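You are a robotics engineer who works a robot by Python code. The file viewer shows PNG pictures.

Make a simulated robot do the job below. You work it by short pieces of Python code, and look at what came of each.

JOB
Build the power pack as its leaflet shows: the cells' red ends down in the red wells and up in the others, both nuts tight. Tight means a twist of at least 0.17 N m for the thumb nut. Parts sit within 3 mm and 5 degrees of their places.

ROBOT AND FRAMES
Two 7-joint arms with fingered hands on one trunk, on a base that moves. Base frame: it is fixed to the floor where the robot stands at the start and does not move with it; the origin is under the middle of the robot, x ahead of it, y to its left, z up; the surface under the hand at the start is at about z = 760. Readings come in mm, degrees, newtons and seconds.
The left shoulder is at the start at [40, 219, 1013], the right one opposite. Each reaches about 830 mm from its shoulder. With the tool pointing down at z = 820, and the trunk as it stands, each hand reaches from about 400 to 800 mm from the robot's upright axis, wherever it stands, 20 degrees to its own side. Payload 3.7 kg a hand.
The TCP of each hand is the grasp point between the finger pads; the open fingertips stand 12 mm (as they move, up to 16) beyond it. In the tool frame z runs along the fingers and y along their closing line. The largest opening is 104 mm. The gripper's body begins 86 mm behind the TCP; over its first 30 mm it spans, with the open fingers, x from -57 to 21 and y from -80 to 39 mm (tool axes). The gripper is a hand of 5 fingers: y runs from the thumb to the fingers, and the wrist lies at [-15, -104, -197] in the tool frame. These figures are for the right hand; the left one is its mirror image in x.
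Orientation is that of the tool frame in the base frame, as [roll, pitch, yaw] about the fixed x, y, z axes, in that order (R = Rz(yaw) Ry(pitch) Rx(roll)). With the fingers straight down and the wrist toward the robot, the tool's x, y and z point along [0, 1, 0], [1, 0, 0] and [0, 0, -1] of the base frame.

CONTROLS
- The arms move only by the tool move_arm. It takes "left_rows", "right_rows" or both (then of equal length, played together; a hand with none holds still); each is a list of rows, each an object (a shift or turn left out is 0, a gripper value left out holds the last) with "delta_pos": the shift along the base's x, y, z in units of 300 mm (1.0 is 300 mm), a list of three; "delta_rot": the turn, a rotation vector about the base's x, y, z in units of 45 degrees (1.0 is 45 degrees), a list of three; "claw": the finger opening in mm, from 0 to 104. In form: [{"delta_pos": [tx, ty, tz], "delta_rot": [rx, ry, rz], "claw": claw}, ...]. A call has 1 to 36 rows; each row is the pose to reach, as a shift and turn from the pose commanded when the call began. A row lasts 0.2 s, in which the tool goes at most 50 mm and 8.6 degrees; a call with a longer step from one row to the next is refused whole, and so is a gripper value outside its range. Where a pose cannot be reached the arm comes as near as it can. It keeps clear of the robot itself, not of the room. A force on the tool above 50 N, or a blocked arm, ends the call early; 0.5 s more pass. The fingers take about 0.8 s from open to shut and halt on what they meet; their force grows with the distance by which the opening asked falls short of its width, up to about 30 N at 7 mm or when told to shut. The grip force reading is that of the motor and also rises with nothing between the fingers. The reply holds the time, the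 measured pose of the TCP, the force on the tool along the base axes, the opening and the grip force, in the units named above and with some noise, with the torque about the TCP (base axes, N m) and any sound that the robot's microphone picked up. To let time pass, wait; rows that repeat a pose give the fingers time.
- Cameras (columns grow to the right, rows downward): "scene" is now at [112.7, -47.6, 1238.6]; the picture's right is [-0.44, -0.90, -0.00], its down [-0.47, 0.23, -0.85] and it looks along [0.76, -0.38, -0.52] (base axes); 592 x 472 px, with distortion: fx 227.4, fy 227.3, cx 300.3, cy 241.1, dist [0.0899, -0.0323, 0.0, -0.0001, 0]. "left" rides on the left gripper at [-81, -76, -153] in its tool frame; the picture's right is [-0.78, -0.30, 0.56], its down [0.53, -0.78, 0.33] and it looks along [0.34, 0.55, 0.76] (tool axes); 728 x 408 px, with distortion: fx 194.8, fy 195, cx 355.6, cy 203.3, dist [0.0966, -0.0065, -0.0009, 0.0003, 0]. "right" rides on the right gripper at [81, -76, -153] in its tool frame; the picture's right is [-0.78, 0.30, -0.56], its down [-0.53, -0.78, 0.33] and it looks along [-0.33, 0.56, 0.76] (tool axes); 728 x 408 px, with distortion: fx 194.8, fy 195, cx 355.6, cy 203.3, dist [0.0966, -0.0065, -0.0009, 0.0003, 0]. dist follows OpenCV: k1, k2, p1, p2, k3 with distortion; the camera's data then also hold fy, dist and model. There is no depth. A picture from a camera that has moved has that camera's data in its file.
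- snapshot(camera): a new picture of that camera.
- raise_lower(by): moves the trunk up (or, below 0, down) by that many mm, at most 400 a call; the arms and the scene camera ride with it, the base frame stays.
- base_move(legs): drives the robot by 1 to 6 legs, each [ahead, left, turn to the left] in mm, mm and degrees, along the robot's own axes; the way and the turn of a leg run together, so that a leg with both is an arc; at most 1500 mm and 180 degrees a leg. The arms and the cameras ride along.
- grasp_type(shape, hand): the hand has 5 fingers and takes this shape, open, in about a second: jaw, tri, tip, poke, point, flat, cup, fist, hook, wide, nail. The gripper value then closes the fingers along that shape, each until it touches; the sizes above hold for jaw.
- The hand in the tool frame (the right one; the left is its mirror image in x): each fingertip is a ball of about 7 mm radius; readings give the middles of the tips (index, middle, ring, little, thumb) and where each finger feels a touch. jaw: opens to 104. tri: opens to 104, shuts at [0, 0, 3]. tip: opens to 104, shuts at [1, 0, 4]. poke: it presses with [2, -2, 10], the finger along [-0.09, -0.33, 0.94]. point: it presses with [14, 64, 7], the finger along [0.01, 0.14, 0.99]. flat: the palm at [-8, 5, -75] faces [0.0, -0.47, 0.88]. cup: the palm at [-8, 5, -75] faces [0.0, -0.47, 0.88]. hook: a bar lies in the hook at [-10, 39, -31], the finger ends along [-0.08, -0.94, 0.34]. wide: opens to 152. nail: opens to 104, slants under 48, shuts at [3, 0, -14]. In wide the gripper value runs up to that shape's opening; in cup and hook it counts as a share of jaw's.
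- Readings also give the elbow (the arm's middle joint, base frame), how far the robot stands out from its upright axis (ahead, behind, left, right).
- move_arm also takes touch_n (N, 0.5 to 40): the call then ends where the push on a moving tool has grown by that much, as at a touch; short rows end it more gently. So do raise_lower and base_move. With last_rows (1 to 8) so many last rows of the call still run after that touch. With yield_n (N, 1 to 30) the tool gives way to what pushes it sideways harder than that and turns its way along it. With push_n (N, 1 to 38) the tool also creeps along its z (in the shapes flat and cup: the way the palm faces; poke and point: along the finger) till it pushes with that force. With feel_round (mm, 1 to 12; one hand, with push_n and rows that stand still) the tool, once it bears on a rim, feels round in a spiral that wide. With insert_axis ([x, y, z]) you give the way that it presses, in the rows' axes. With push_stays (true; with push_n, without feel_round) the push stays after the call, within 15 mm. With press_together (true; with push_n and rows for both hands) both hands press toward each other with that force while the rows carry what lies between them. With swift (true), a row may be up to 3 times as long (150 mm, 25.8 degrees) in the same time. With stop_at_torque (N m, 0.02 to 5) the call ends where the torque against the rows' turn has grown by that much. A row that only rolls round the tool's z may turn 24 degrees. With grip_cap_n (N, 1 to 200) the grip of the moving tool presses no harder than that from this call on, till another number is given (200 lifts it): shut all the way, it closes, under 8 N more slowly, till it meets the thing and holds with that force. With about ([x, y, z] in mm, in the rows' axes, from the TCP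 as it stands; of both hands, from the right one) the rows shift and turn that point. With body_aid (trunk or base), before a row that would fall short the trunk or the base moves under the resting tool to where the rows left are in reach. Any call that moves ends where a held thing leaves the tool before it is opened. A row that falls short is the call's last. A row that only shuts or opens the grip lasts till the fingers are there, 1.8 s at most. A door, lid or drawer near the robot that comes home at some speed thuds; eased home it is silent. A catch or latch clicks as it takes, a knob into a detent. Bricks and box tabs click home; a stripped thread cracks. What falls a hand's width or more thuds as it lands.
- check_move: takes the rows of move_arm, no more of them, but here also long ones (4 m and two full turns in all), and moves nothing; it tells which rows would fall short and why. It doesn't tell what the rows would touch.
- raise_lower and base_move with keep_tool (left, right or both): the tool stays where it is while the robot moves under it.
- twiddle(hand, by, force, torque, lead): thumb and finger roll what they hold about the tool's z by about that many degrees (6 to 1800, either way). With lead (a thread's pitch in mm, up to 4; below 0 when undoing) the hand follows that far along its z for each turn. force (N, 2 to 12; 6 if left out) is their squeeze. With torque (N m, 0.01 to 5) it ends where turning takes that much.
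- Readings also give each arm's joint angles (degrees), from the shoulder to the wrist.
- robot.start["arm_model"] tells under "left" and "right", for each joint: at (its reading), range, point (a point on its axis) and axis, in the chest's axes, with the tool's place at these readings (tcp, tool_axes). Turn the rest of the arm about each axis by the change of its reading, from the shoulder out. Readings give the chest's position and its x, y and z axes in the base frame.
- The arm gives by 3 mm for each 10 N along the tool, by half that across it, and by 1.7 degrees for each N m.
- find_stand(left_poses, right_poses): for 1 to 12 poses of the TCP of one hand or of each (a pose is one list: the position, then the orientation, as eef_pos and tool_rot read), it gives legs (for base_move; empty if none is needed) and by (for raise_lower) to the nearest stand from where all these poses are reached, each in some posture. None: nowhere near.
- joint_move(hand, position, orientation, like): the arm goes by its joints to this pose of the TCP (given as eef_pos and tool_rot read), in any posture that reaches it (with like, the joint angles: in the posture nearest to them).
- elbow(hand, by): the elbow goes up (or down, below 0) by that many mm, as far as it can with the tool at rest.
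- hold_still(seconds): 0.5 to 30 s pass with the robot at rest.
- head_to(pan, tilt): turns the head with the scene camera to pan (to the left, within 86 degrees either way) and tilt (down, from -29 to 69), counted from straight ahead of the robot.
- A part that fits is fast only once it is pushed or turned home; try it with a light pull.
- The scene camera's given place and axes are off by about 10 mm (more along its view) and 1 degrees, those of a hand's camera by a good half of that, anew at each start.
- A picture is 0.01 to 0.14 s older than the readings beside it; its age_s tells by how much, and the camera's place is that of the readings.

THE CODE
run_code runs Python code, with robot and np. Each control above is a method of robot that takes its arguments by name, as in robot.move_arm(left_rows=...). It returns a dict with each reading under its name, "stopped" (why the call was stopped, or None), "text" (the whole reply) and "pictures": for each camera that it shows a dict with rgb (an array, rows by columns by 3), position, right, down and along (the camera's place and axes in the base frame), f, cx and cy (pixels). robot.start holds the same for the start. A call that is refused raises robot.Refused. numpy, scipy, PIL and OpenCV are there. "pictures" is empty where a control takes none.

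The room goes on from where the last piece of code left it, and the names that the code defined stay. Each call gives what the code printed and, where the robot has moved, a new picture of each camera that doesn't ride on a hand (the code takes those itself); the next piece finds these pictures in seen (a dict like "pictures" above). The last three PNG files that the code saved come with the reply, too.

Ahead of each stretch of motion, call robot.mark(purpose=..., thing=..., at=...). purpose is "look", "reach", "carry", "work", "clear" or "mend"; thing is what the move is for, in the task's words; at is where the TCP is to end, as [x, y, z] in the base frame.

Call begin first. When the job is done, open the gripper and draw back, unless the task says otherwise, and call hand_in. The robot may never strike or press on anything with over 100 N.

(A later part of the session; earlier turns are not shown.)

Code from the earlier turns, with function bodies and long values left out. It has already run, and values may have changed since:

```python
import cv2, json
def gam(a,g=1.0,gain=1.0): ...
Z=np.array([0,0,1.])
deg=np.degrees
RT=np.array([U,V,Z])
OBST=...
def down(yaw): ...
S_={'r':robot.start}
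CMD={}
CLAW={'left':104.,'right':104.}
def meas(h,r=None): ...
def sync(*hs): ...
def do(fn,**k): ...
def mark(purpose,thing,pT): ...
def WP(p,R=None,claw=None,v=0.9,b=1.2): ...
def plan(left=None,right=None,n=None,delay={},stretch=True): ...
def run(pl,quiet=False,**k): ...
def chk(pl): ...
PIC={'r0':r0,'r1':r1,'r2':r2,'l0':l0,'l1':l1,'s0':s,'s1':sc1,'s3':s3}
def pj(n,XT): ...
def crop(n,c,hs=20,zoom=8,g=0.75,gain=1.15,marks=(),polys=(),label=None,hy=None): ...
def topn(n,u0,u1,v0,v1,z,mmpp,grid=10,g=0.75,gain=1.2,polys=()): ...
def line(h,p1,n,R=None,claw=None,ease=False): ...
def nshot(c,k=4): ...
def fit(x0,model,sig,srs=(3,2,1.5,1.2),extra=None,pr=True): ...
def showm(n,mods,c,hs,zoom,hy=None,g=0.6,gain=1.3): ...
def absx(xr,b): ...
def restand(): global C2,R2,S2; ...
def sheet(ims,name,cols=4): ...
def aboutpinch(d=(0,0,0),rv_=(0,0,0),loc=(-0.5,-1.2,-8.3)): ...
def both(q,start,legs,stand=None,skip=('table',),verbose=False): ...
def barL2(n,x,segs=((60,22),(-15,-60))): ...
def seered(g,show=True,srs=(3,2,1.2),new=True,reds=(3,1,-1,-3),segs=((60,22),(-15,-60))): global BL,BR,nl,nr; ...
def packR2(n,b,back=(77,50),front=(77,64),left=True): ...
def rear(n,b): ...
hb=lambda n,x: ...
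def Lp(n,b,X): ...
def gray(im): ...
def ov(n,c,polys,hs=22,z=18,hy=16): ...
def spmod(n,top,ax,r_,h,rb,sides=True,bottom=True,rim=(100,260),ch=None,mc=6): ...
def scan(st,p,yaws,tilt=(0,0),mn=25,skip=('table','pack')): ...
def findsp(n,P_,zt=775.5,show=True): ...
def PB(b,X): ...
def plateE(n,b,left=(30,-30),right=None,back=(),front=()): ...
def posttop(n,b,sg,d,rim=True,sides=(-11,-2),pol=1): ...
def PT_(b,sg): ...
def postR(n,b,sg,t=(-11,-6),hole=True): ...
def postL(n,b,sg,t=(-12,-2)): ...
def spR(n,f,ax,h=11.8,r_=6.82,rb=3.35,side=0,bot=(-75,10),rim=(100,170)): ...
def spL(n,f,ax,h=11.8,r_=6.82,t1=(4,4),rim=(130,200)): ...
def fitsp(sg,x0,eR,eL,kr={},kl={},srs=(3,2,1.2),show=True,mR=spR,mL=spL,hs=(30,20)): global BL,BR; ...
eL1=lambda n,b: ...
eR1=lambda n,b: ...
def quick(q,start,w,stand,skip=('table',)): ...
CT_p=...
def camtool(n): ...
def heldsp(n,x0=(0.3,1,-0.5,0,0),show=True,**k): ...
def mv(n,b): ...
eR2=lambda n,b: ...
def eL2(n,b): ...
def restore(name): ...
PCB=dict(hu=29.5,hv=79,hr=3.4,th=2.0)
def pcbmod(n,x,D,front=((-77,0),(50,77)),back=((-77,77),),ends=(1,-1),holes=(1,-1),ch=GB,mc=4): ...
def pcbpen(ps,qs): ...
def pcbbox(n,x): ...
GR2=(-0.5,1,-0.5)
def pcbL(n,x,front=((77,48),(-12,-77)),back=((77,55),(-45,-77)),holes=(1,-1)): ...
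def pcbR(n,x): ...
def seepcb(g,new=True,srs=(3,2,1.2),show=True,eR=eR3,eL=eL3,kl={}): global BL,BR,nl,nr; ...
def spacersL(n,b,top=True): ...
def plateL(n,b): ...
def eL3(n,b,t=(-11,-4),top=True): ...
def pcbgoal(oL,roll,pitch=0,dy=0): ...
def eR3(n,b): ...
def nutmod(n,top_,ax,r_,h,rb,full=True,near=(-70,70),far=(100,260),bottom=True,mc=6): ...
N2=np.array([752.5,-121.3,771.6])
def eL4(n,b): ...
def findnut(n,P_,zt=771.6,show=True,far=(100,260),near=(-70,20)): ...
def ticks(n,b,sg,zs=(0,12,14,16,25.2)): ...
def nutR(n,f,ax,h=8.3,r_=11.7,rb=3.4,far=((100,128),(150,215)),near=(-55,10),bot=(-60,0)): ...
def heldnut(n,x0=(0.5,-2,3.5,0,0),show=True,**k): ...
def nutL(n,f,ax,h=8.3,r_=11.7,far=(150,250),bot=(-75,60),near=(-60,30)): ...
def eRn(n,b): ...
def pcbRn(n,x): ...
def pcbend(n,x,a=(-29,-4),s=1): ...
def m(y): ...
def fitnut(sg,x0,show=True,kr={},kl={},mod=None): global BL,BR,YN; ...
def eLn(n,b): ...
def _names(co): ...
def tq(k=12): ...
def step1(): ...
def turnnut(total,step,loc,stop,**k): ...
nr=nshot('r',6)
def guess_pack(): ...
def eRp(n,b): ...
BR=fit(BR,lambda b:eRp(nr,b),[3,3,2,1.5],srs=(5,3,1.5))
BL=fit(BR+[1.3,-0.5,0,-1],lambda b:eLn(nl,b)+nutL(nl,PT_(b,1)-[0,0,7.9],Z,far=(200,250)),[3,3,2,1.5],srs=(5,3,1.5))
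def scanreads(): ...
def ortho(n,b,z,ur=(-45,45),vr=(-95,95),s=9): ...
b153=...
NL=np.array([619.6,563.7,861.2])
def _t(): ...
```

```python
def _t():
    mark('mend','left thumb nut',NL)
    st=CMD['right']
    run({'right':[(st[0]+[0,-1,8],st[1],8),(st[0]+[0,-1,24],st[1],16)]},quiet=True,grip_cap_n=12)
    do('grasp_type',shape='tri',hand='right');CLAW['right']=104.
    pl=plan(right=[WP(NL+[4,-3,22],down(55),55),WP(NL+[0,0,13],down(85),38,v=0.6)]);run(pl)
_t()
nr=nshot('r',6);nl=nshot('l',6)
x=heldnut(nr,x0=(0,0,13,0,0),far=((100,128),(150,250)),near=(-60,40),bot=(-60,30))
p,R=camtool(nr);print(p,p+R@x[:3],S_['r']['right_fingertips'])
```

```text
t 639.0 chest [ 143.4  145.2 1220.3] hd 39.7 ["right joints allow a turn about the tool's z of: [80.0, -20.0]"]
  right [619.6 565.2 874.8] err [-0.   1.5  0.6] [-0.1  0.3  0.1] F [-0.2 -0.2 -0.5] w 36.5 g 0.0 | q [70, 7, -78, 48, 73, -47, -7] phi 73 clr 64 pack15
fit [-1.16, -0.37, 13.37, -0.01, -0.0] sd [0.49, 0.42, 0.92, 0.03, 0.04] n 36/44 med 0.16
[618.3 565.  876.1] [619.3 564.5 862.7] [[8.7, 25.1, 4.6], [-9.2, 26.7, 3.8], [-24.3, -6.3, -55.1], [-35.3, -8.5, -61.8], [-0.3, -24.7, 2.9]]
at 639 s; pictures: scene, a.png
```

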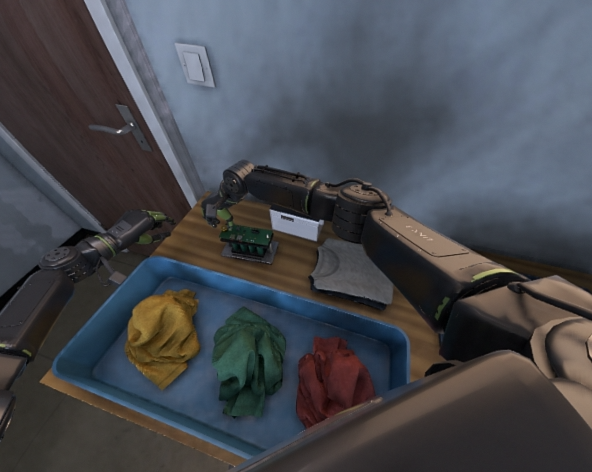

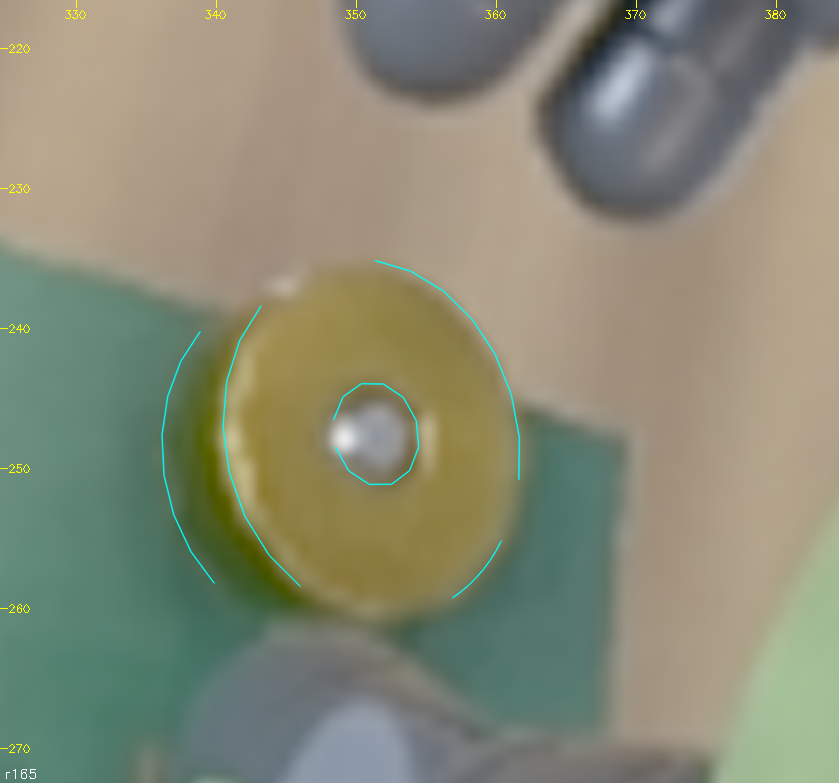

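```python
def _t():
    pa,Ra=CMD['right'];g=pa+Ra@[-2.3,-0.7,14.2];print(g)
    run(line('right',g,3,ease=True,claw=33),touch_n=3)
_t()
nr=nshot('r',6);nl=nshot('l',6)
p,R=camtool(nr)
def nutin(n,ztop=861.2,**k):
    p,R=camtool(n);x=heldnut(n,x0=(0.5,0.5,p[2]-ztop,0,0),show=False,**k);c=CT_p;d=(x[:3]-c)/(x[2]-c[2]);y=x[:3]+d*((p[2]-ztop)-x[2]);print('nut in tool',y.round(2),'world',(p+R@y).round(1),'tcp',p.round(1));return y
xn=nutin(nr,far=((100,128),(170,250)),near=(-60,40),bot=None)
sheet([crop(nr,(355,245),32,14,g=.6,gain=1.1),crop(nl,pj(nl,PT_(BL,1))[0],25,18,g=.6,gain=1.1)],'a.png',2)
```

```text
[621.8 562.8 860. ]
STOPPED: stopped in row 3 (right hand): the force on the tool changed by as much as was asked; the commanded pose now lies on the row's line, as far along as the tool got
t 640.7 chest [ 143.2  145.  1220.3] hd 39.7 ['right_touch: [-, -, -, -, [4.0, -27.3, 12.9]]', "right joints allow a turn about the tool's z of: [80.0, -20.0]", "stopped in row 3 (right hand): the force on the tool changed by as much as was asked; the commanded pose now lies on the row's line, as far along as the tool got"]
  right [621.4 563.1 862.6] err [0. 0. 0.] [0. 0. 0.] F [ 0.7 -0.6  2.4] w 31.7 g 0.0 | q [69, 6, -77, 46, 73, -46, -9] phi 73 clr 51 pack15
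fit [0.61, 0.04, 1.87, 0.02, -0.03] sd [0.55, 0.48, 0.94, 0.03, 0.04] n 30/36 med 0.13
nut in tool [ 0.8 -0.1  1.6] world [618.4 562.6 861.2] tcp [619.2 562.6 862.8]
at 641 s; pictures: scene, a.png
```

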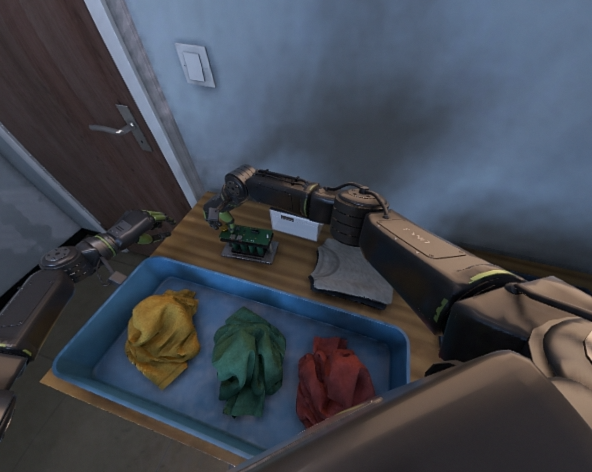

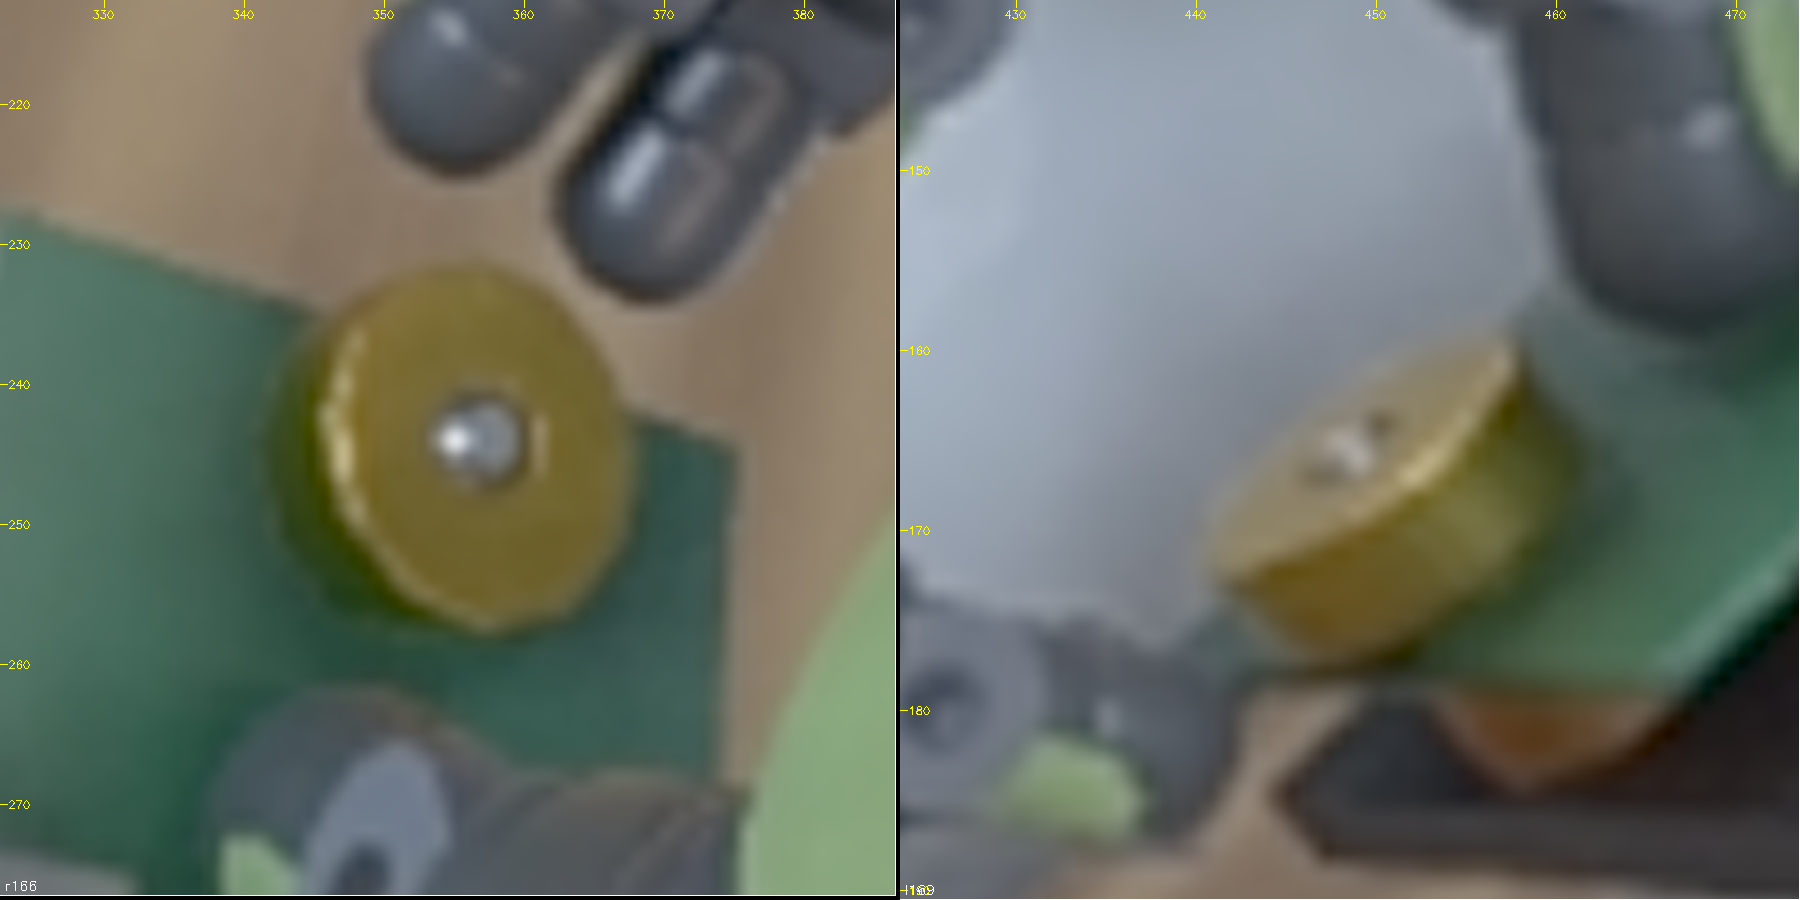

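```python
def state():
    r=S_['r'];p_,R_=meas('right');ft=np.array(r['right_fingertips'])
    print('yaw %.1f'%deg(np.arctan2(R_[1,1],R_[0,1])),'p',p_,'w',r['right_width'],'g',r['right_grasp_force'],'F',(R_.T@RT@np.array(r['right_force'])).round(1),'T',(R_.T@RT@np.array(r['right_ft_torque'])).round(2),'I',ft[0],'M',ft[1],'T',ft[4],r.get('right_touch'),r['stopped'] or '')
def _t():
    mark('work','left thumb nut',NL)
    pa,Ra=CMD['right'];g=pa+Ra@[0,-0.5,-0.9]
    run({'right':[(g,Ra,28),(g,Ra,0),(g,Ra,0),(g,Ra,0)]},grip_cap_n=10);state()
_t()
nr=nshot('r',6);nl=nshot('l',6)
xn=nutin(nr,far=((170,250),),near=(-60,40),bot=None)
sheet([crop(nr,(355,245),32,14,g=.6,gain=1.1),crop(nl,pj(nl,PT_(BL,1))[0],25,18,g=.6,gain=1.1)],'a.png',2)
```

```text
t 642.3 chest [ 143.5  144.7 1220.3] hd 39.7 ['left_mean force: [0.22, -0.07, -0.05]', 'right_mean force: [-1.12, -2.29, 0.07]', 'right_touch: [[5.2, 11.8, 3.2], [-4.4, 11.4, 1.7], -, -, [0.9, -9.0, 1.5]]', "right joints allow a turn about the tool's z of: [80.0, -20.0]"]
  right [622.2 563.  862.8] err [ 0.8  0.4 -0.7] [-0.  -0.1  0. ] F [ 0.8 -3.2  0.3] w 22.8 g 9.9 | q [68, 7, -77, 47, 73, -46, -8] phi 73 clr 51 pack15
yaw 84.9 p [622.2 563.  862.8] w 22.8 g 9.9 F [-1.1 -3.2 -0.3] T [-0.   0.1 -0. ] I [ 8.  16.9  2.7] M [-8.7 14.8  2.4] T [  1.3 -14.9   1.9] [[5.2, 11.8, 3.2], [-4.4, 11.4, 1.7], None, None, [0.9, -9.0, 1.5]] 
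fit [1.83, 0.88, 0.62, -0.01, -0.06] sd [0.54, 0.54, 0.96, 0.04, 0.04] n 21/28 med 0.16
nut in tool [1.9 0.8 0.5] world [618.3 562.7 861.2] tcp [620.1 561.7 861.7]
at 642 s; pictures: scene, a.png
```

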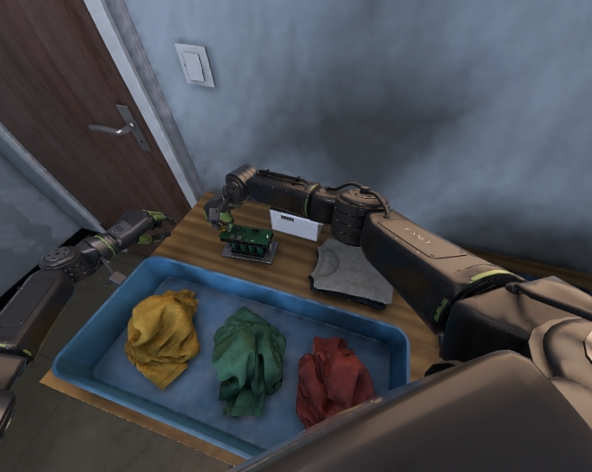

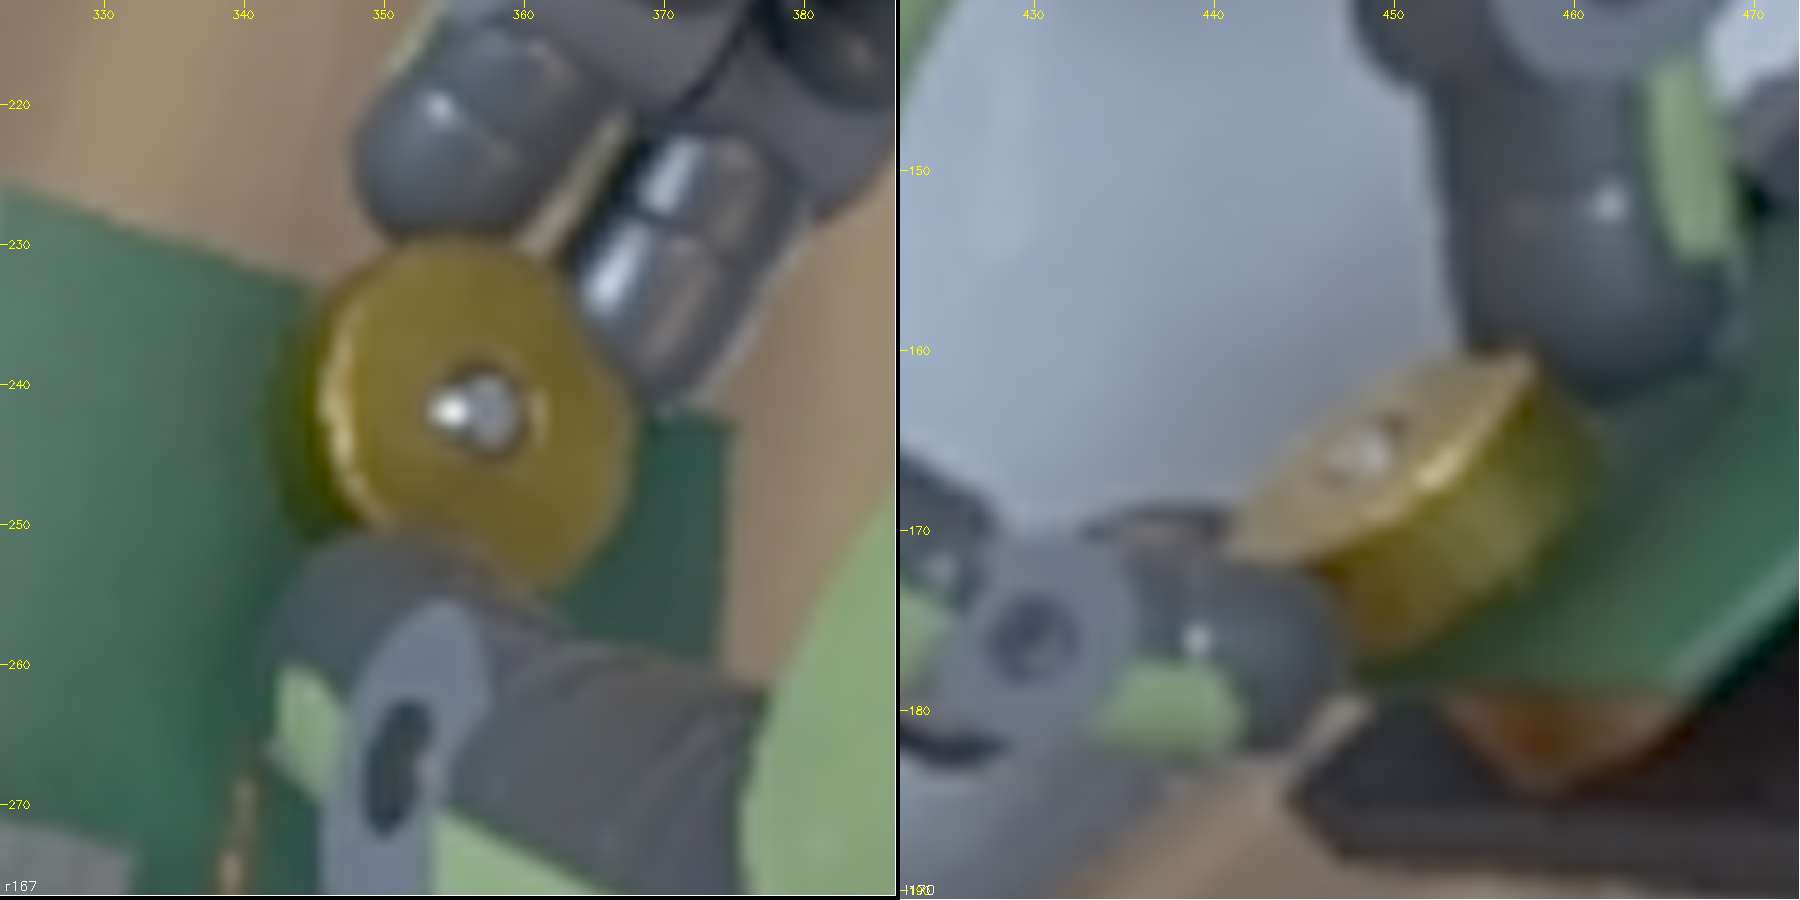

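```python
def turn_step(a,loc,stop,d=(0,0,0),step=3.,**k):
    n=int(np.ceil(a/step));Ra=CMD['right'][1]
    pl={'right':[aboutpinch(d=Ra@np.array(d,float),rv_=(0,0,-a*i/n),loc=loc)+(None,) for i in range(1,n+1)]}
    r=run(pl,quiet=True,stop_at_torque=stop,**k);state();return r
def _t():
    d=(0,-0.5,0)
    for i in range(3):
        r=turn_step(12,(0.5,1.9,0),0.2,d);d=(0,0,0)
        R_=meas('right')[1];Tz=(R_.T@RT@np.array(r['right_ft_torque']))[2]
        if r['stopped'] or abs(Tz)>0.19 or abs(r['right_fingertips'][4][0])>6: break
_t()
nr=nshot('r',6);nl=nshot('l',6)
xn=nutin(nr,far=((170,250),),near=(-60,40),bot=None)
sheet([crop(nr,(355,245),32,14,g=.6,gain=1.1),crop(nl,pj(nl,PT_(BL,1))[0],25,18,g=.6,gain=1.1)],'a.png',2)
```

```text
yaw 73.3 p [621.2 561.4 863.7] w 20.7 g 9.8 F [-1.2 -1.6  0.3] T [-0.  -0.1 -0.1] I [ 9.4 17.1  3.4] M [-7.7 15.2  2.8] T [ -0.7 -13.5   2.2] [[6.9, 11.9, 3.3], [-4.8, 10.2, 2.9], None, None, [0.2, -8.4, 2.4]] 
yaw 61.2 p [620.  560.8 863.1] w 18.5 g 9.8 F [-3.5 -0.3 -0.1] T [ 0.   0.  -0.1] I [ 7.5 17.   4.2] M [-8.4 13.9  3.9] T [ -0.7 -13.5   2.2] [[6.1, 11.4, 4.0], [-6.3, 10.1, 2.6], None, None, [0.6, -8.6, 2.0]] 
yaw 49.3 p [619.8 560.5 863.2] w 18.8 g 10.2 F [-2.9 -1.5  0.5] T [-0.   0.  -0.1] I [ 7.4 16.4  3.6] M [-9.3 12.8  2.6] T [ -2.9 -14.2   1.5] [[6.0, 12.1, 4.5], [-5.4, 10.0, 2.1], None, None, [0.7, -9.1, 1.8]] 
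fit [3.42, 1.34, 1.99, 0.02, -0.06] sd [0.56, 0.56, 0.97, 0.05, 0.04] n 20/28 med 0.29
nut in tool [3.5 1.2 1.8] world [619.6 563.3 861.2] tcp [621.5 560.1 863. ]
at 646 s; pictures: scene, a.png
```

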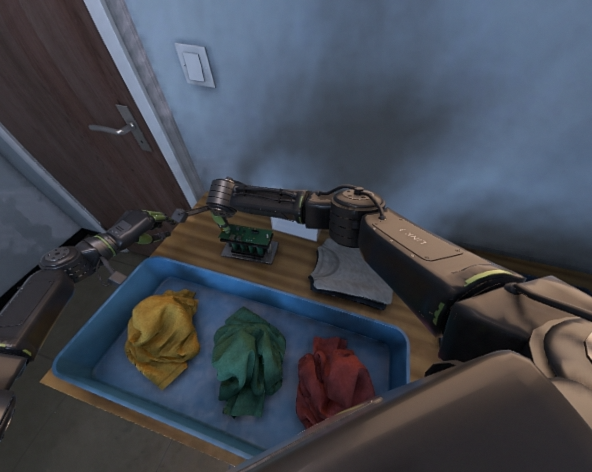

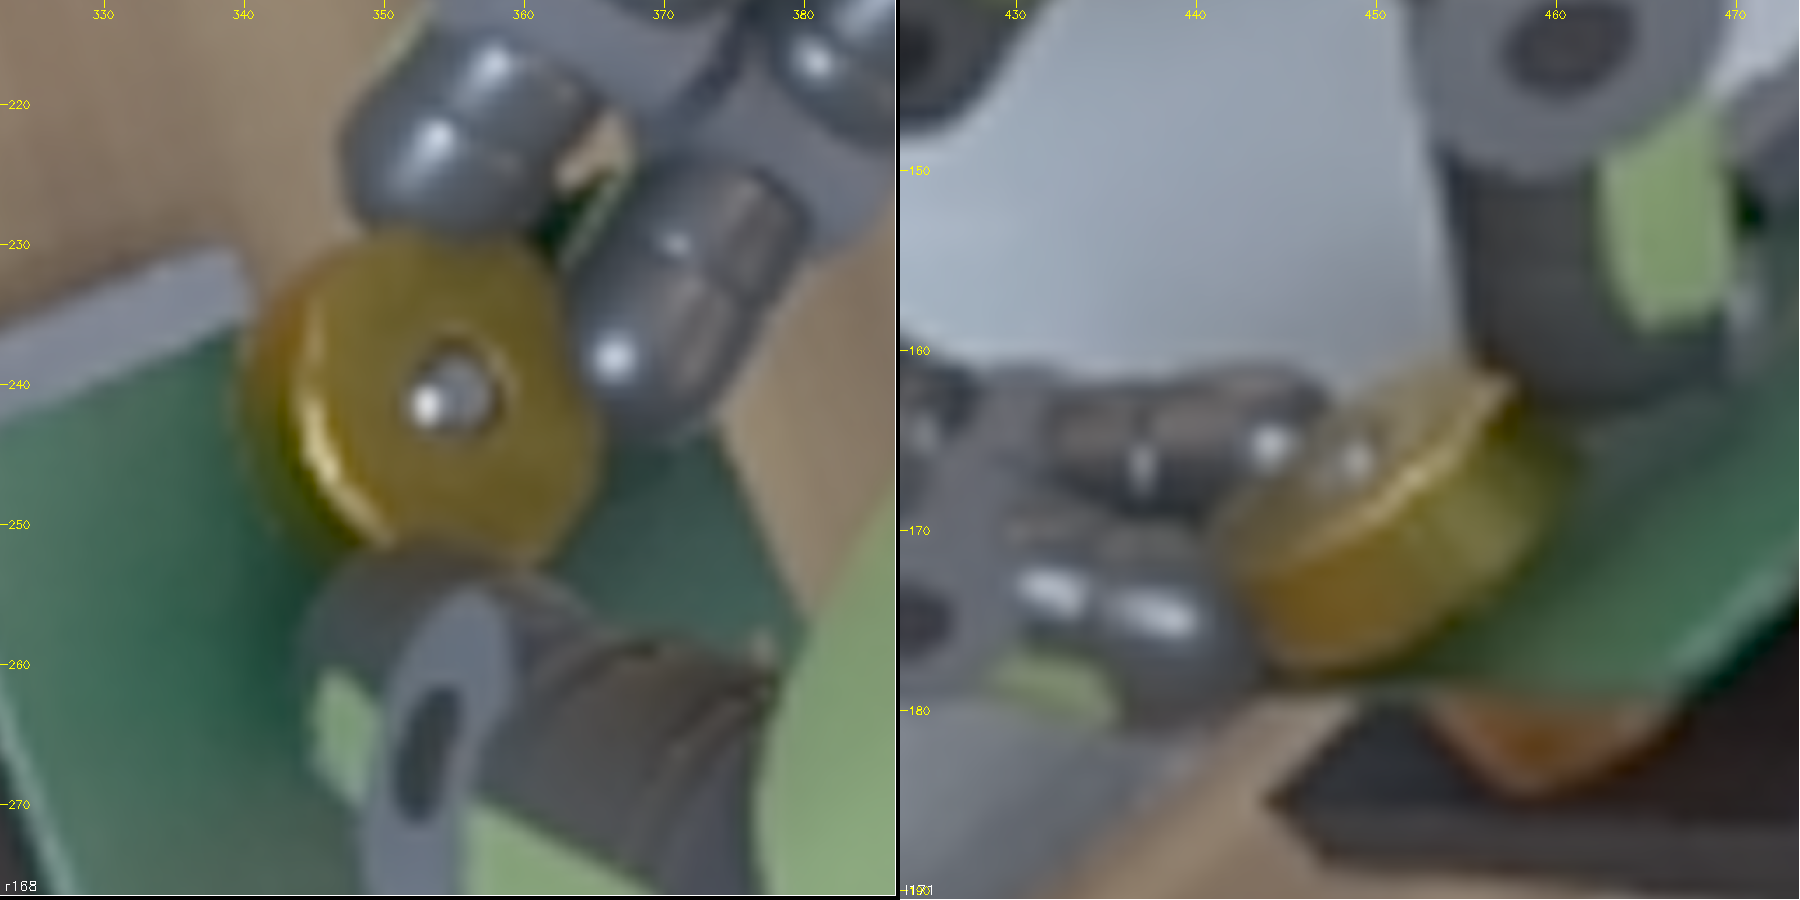

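```python
def state():
    r=S_['r'];p_,R_=meas('right');ft=np.array(r['right_fingertips']);F=R_.T@RT@np.array(r['right_force']);T=R_.T@RT@np.array(r['right_ft_torque'])
    print('yaw %.1f'%deg(np.arctan2(R_[1,1],R_[0,1])),'p',p_,'w',r['right_width'],'g',r['right_grasp_force'],'F',F.round(1),'T %.2f %.2f [%.3f]'%tuple(T),'I',ft[0],'M',ft[1],'T',ft[4],r.get('right_touch'),r['stopped'] or '')
    return F,T
state()
def _t():
    pa,Ra=CMD['right'];g=pa+Ra@[1.5,0,0.3]
    run({'right':[(g,Ra,0),(g,Ra,0)]},quiet=True,grip_cap_n=19);F,T=state()
    for i in range(3):
        if abs(S_['r']['right_fingertips'][4][0])>6: break
        r=turn_step(6,(1.0,1.9,0),max(0.05,0.22-abs(T[2])),step=2)
        R_=meas('right')[1];T=R_.T@RT@np.array(r['right_ft_torque'])
        if r['stopped'] or abs(T[2])>0.21: break
_t()
nr=nshot('r',6);nl=nshot('l',6)
xn=nutin(nr,far=((170,250),),near=(-60,40),bot=None)
sheet([crop(nr,(355,245),32,14,g=.6,gain=1.1),crop(nl,pj(nl,PT_(BL,1))[0],25,18,g=.6,gain=1.1)],'a.png',2)
```

```text
yaw 49.3 p [619.8 560.5 863.2] w 18.8 g 10.2 F [-2.9 -1.5  0.5] T -0.02 0.00 [-0.130] I [ 7.4 16.4  3.6] M [-9.3 12.8  2.6] T [ -2.9 -14.2   1.5] [[6.0, 12.1, 4.5], [-5.4, 10.0, 2.1], None, None, [0.7, -9.1, 1.8]] 
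yaw 49.2 p [620.  560.4 863. ] w 15.1 g 19.5 F [-6.5 -1.2 -1.7] T -0.03 0.01 [-0.120] I [ 8.8 15.4  4.3] M [-8.9 12.   2.3] T [  0.1 -13.1   1.5] [[6.9, 13.6, 4.2], [-4.3, 9.1, 4.0], None, None, [1.4, -8.6, 2.0]] 
yaw 43.7 p [619.7 560.8 863.1] w 14.9 g 19.0 F [-5.4 -2.6 -0.8] T 0.02 0.01 [-0.220] I [ 8.8 15.4  4.3] M [-8.9 11.2  1.8] T [  0.1 -13.1   1.5] [[5.7, 12.6, 3.7], [-5.7, 8.6, 5.4], None, None, [0.9, -9.6, 1.9]] 
fit [3.03, 1.41, 2.91, -0.05, -0.08] sd [0.59, 0.57, 0.97, 0.05, 0.04] n 16/28 med 0.24
nut in tool [3.1 1.3 2.7] world [619.2 564.8 861.2] tcp [620.4 561.6 863.9]
at 648 s; pictures: scene, a.png
```

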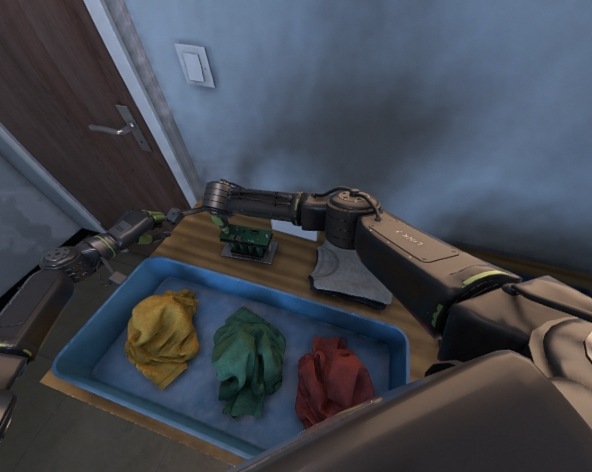

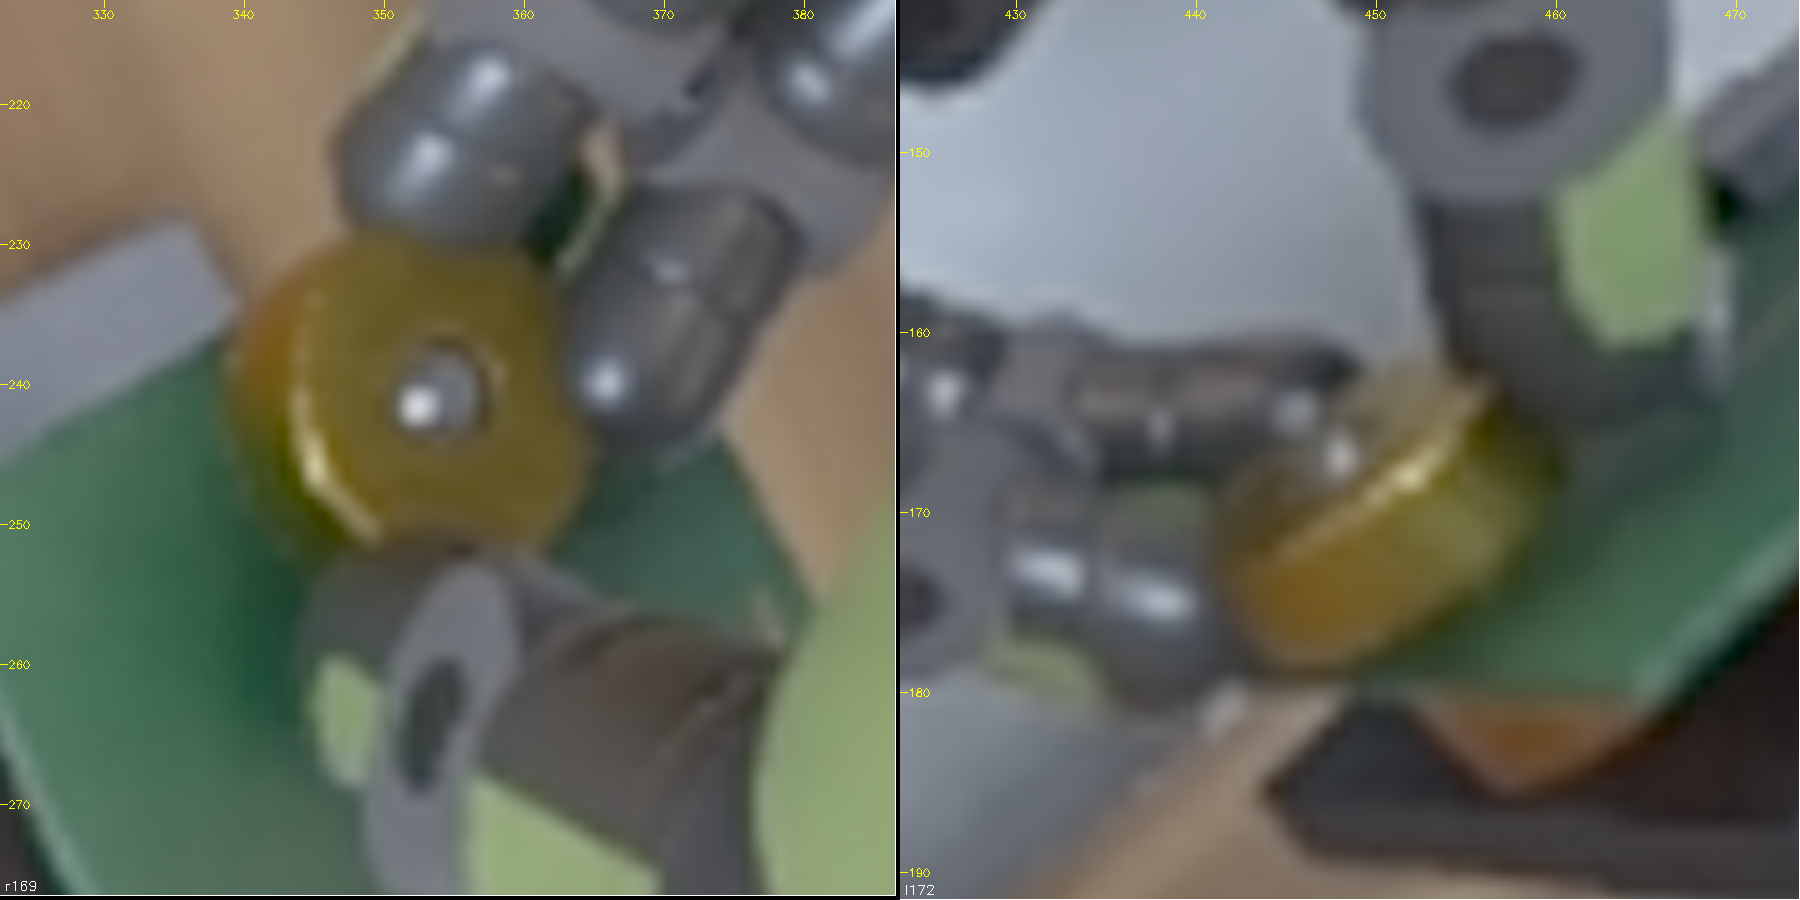

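```python
def _t():
    r=turn_step(4,(2.0,1.9,0),0.08,d=(0.7,0,0),step=1.4,grip_cap_n=22)
    r=turn_step(2,(2.0,1.9,0),0.06,step=1) if not r['stopped'] else r
_t()
nr=nshot('r',6);nl=nshot('l',6)
xn=nutin(nr,far=((170,250),),near=(-60,40),bot=None)
BL=fit(BL,lambda b:eLn(nl,b),[3,3,2,1.5],srs=(4,2.5,1.2))
sheet([crop(nr,(355,245),32,14,g=.6,gain=1.1),crop(nl,pj(nl,PT_(BL,1))[0],25,18,g=.6,gain=1.1)],'a.png',2)
```

```text
yaw 39.5 p [621.2 562.  862.3] w 15.2 g 22.2 F [-5.3 -2.7  0.5] T -0.04 0.01 [-0.230] I [ 7.5 16.8  3.9] M [-8.9 11.2  1.8] T [  0.8 -12.6   1.6] [[6.3, 13.9, 4.4], [-4.7, 8.5, 5.1], None, None, [3.7, -7.7, 2.4]] 
yaw 37.6 p [620.7 561.8 862.3] w 15.3 g 22.0 F [-5.2 -1.2 -0.5] T -0.04 -0.02 [-0.220] I [ 7.5 16.8  3.9] M [-8.9 11.2  1.8] T [  0.9 -11.5   1.9] [[5.1, 14.6, 4.8], [-5.2, 8.1, 4.3], None, None, [2.7, -7.9, 2.0]] 
fit [2.23, 0.29, 1.41, -0.02, 0.05] sd [0.59, 0.65, 0.97, 0.07, 0.06] n 12/28 med 0.27
nut in tool [2.2 0.3 1.4] world [617.1 562.8 861.2] tcp [618.3 560.9 862.6]
fit [629.84, 496.46, 8.09, -1.36] sd [0.86, 0.49, 0.53, 0.35] n 44/76 med 0.14
at 649 s; pictures: scene, a.png
```

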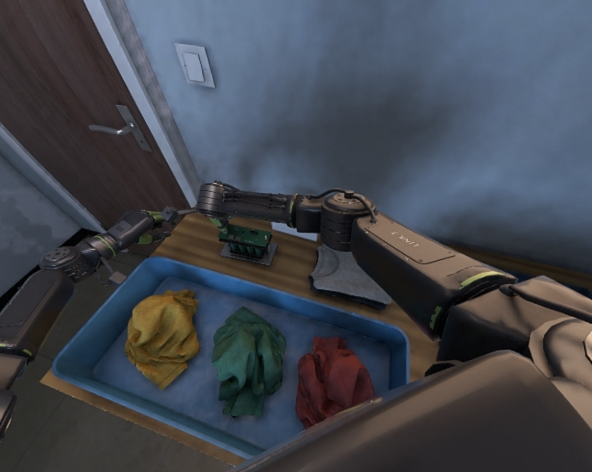

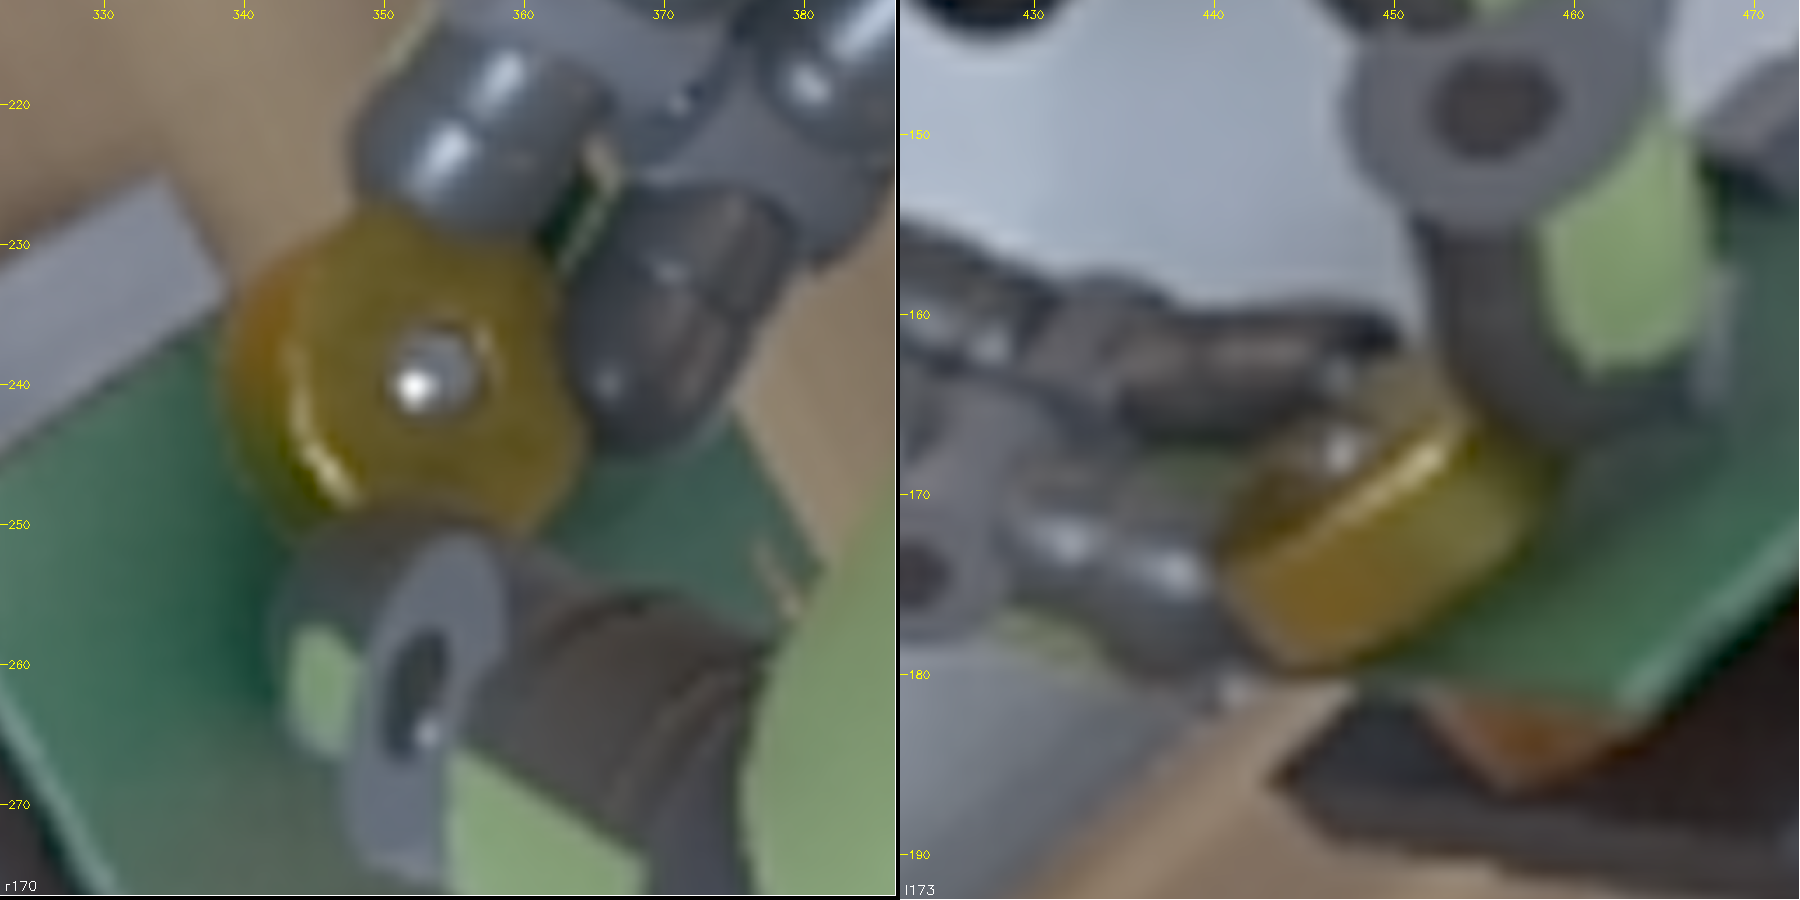

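```python
def _t():
    sync('right');pa,Ra=CMD['right'];mark('clear','left thumb nut',pa+[5,-25,35])
    run({'right':[(pa+[0,0,0.3],Ra,34),(pa+[0,0,0.6],Ra,34),(pa+[0,0,8],Ra,36),(pa+[1,-5,22],down(35),38),(pa+[5,-25,35],down(31),44)]},grip_cap_n=7)
    do('grasp_type',shape='tip',hand='right');CLAW['right']=104.;restand()
_t()
nr=nshot('r',6);nl=nshot('l',10)
BL=fit(BL,lambda b:eLn(nl,b)+nutL(nl,PT_(b,1)-[0,0,7.9],Z),[3,3,2,1.5],srs=(4,2.5,1.2))
def eRq(n,b): return plateE(n,b,left=(0,-30),front=((0,72),))+pcbmod(n,absx([0,0.4,849.3,-0.7,0,0],b),PCB,front=((0,77),),back=((40,77),),ends=(1,),holes=(),ch=GR2)+nutR(n,PT_(b,1)-[0,0,7.9],Z,far=((100,250),),near=(-60,60),bot=None)
BR=fit(BL+[-1.5,0.5,0,1.2],lambda b:eRq(nr,b),[3,3,2,1.5],srs=(5,3,1.5))
sheet([showm(nr,eRq(nr,BR),pj(nr,PB(BR,[0,20,14]))[0],90,5,g=.6,gain=1.1),crop(nl,pj(nl,PT_(BL,1))[0]+[4,4],25,18,g=.6,gain=1.2)],'a.png',2)
def _t():
    q=np.array(S_['r']['right_joint angles'])
    for y_ in (-15,-5):
        w=[WP((640,385,895),down(18),36,b=.8),WP((690,200,850),down(0)),WP(N2+[-8,25,60],down(y_),b=.6),WP(N2+[0,0,4],down(y_),v=.5)]
        both(q,CMD['right'],[('go',w)])
print(N2);_t()
```

```text
t 651.9 chest [ 143.9  145.3 1219.4] hd 39.7 ["right joints allow a turn about the tool's z of: [50.0, -90.0]"]
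  right [622.6 539.5 897.3] err [-3.1  2.7  0. ] [ 0.5  0.3 -0.7] F [-0.7  0.3 -0.6] w 43.1 g 0.0 | q [70, 7, -81, 64, 34, -73, 72] phi 74 clr 85 pack15
fit [631.93, 495.74, 7.55, -2.92] sd [0.63, 0.39, 0.22, 0.28] n 77/112 med 0.14
fit [626.88, 497.54, 5.96, -1.05] sd [0.5, 0.14, 0.36, 0.81] n 78/94 med 0.21
[ 752.5 -121.3  771.6]
go       sim right 18 rows: clr 82 cover15 @6 lim 26@5 err 0.1 dq 10 end [37, 91, -90, 98, 19, -39, 117] phi 133
go       sim right 18 rows: clr 82 cover15 @6 lim 20@5 err 0.1 dq 10 end [37, 91, -90, 98, 19, -39, 117] phi 133
go       sim right 18 rows: clr 82 cover15 @6 lim 26@5 err 0.1 dq 10 end [38, 92, -93, 97, 12, -31, 115] phi 136
go       sim right 18 rows: clr 82 cover15 @6 lim 20@5 err 0.1 dq 10 end [38, 92, -93, 97, 12, -31, 115] phi 136
at 653 s; pictures: scene, a.png
```

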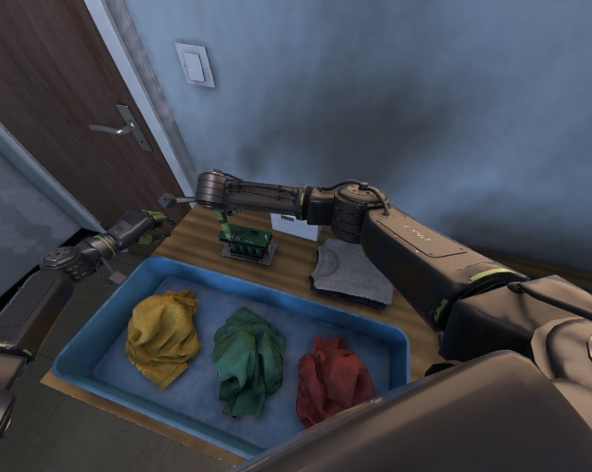

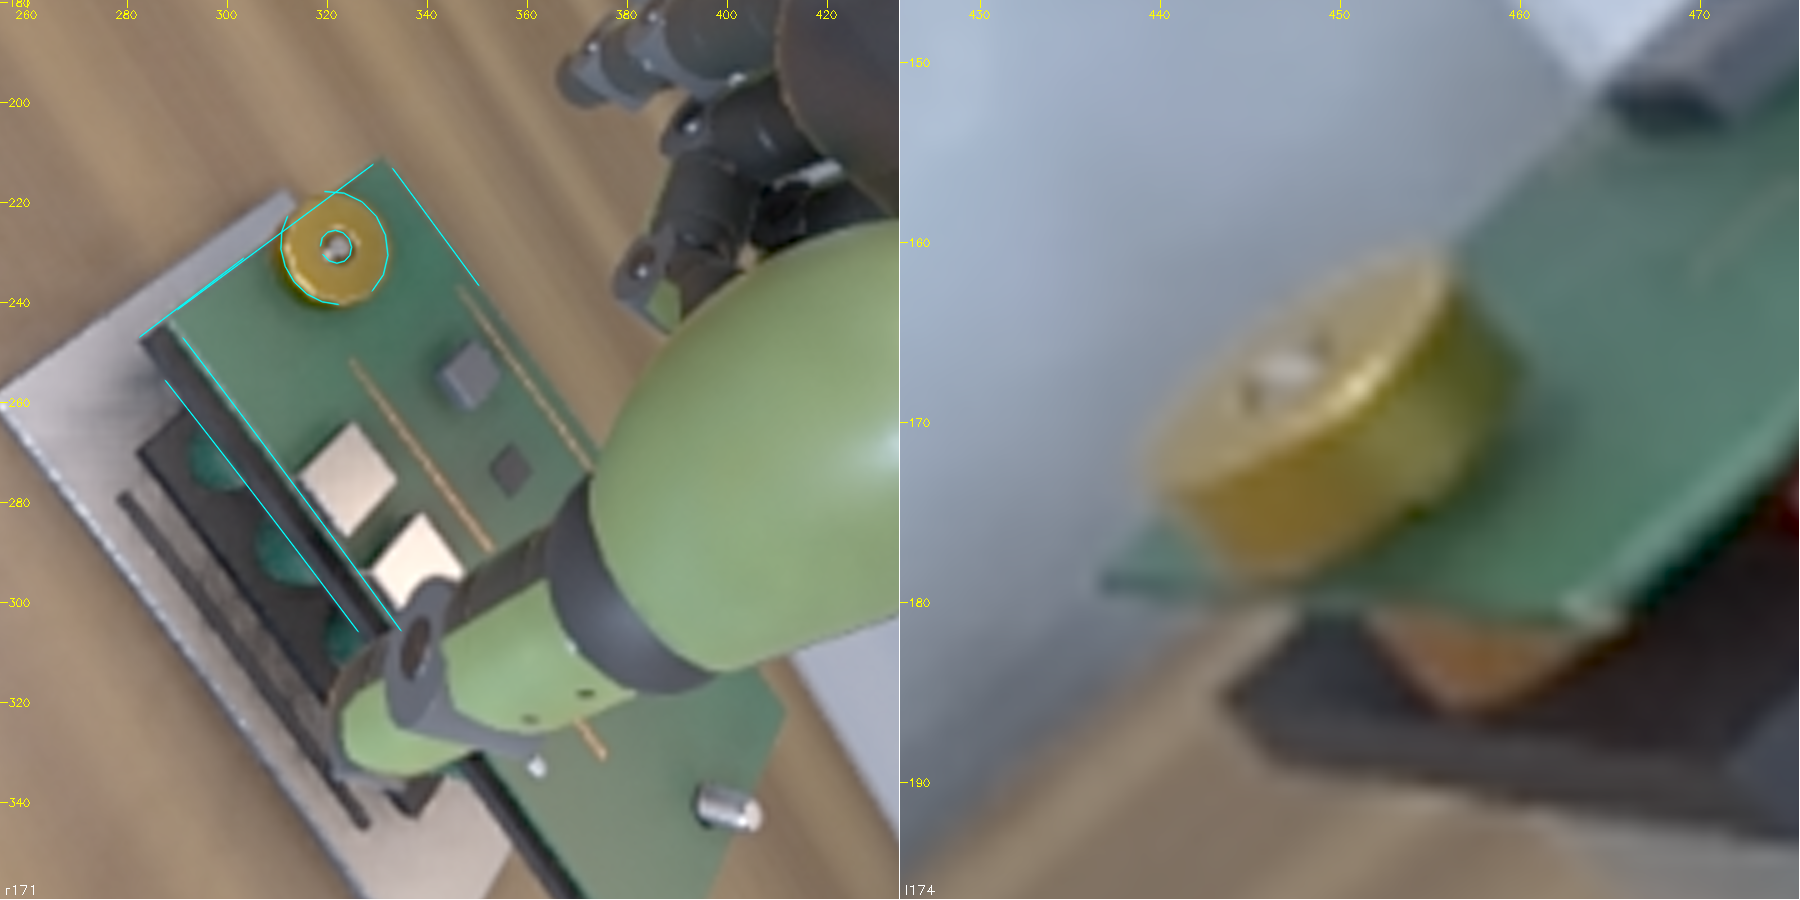

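```python
N2=np.array([752.5,-121.3,773.5])
def _t():
    mark('reach','right thumb nut',N2)
    y_=-10
    w=[WP((640,385,895),down(18),36,b=.8),WP((690,200,850),down(0)),WP(N2+[-8,25,60],down(y_),b=.6),WP(N2+[0,0,24],down(y_),v=.5)]
    pl=plan(right=w);chk(pl);run(pl)
_t()
n=nshot('r',6)
x,d=findnut(n,N2,zt=773.5)
sheet([topn(n,690,830,-190,-70,773.5,0.15,grid=10,g=0.55,gain=1.3)],'a.png',1)
```

```text
18 rows; every row is in reach
t 657.5 chest [ 142.1  142.2 1221.1] hd 39.7 ["right joints allow a turn about the tool's z of: [130.0, -360.0]"]
  right [ 749.4 -118.6  796.9] err [-3.1  2.7 -0.6] [ 0.2 -0.2 -0.4] F [-1.3 -0.2  0.1] w 37.5 g 0.1 | q [35, 94, -86, 102, 18, -37, 113] phi 132 clr 87 table15
fit [752.17, -122.9, 11.61] sd [0.14, 0.12, 0.11] n 42/42 med 0.08
in tool [-3.8  4.3 23.1]
at 658 s; pictures: scene, b.png, a.png
```

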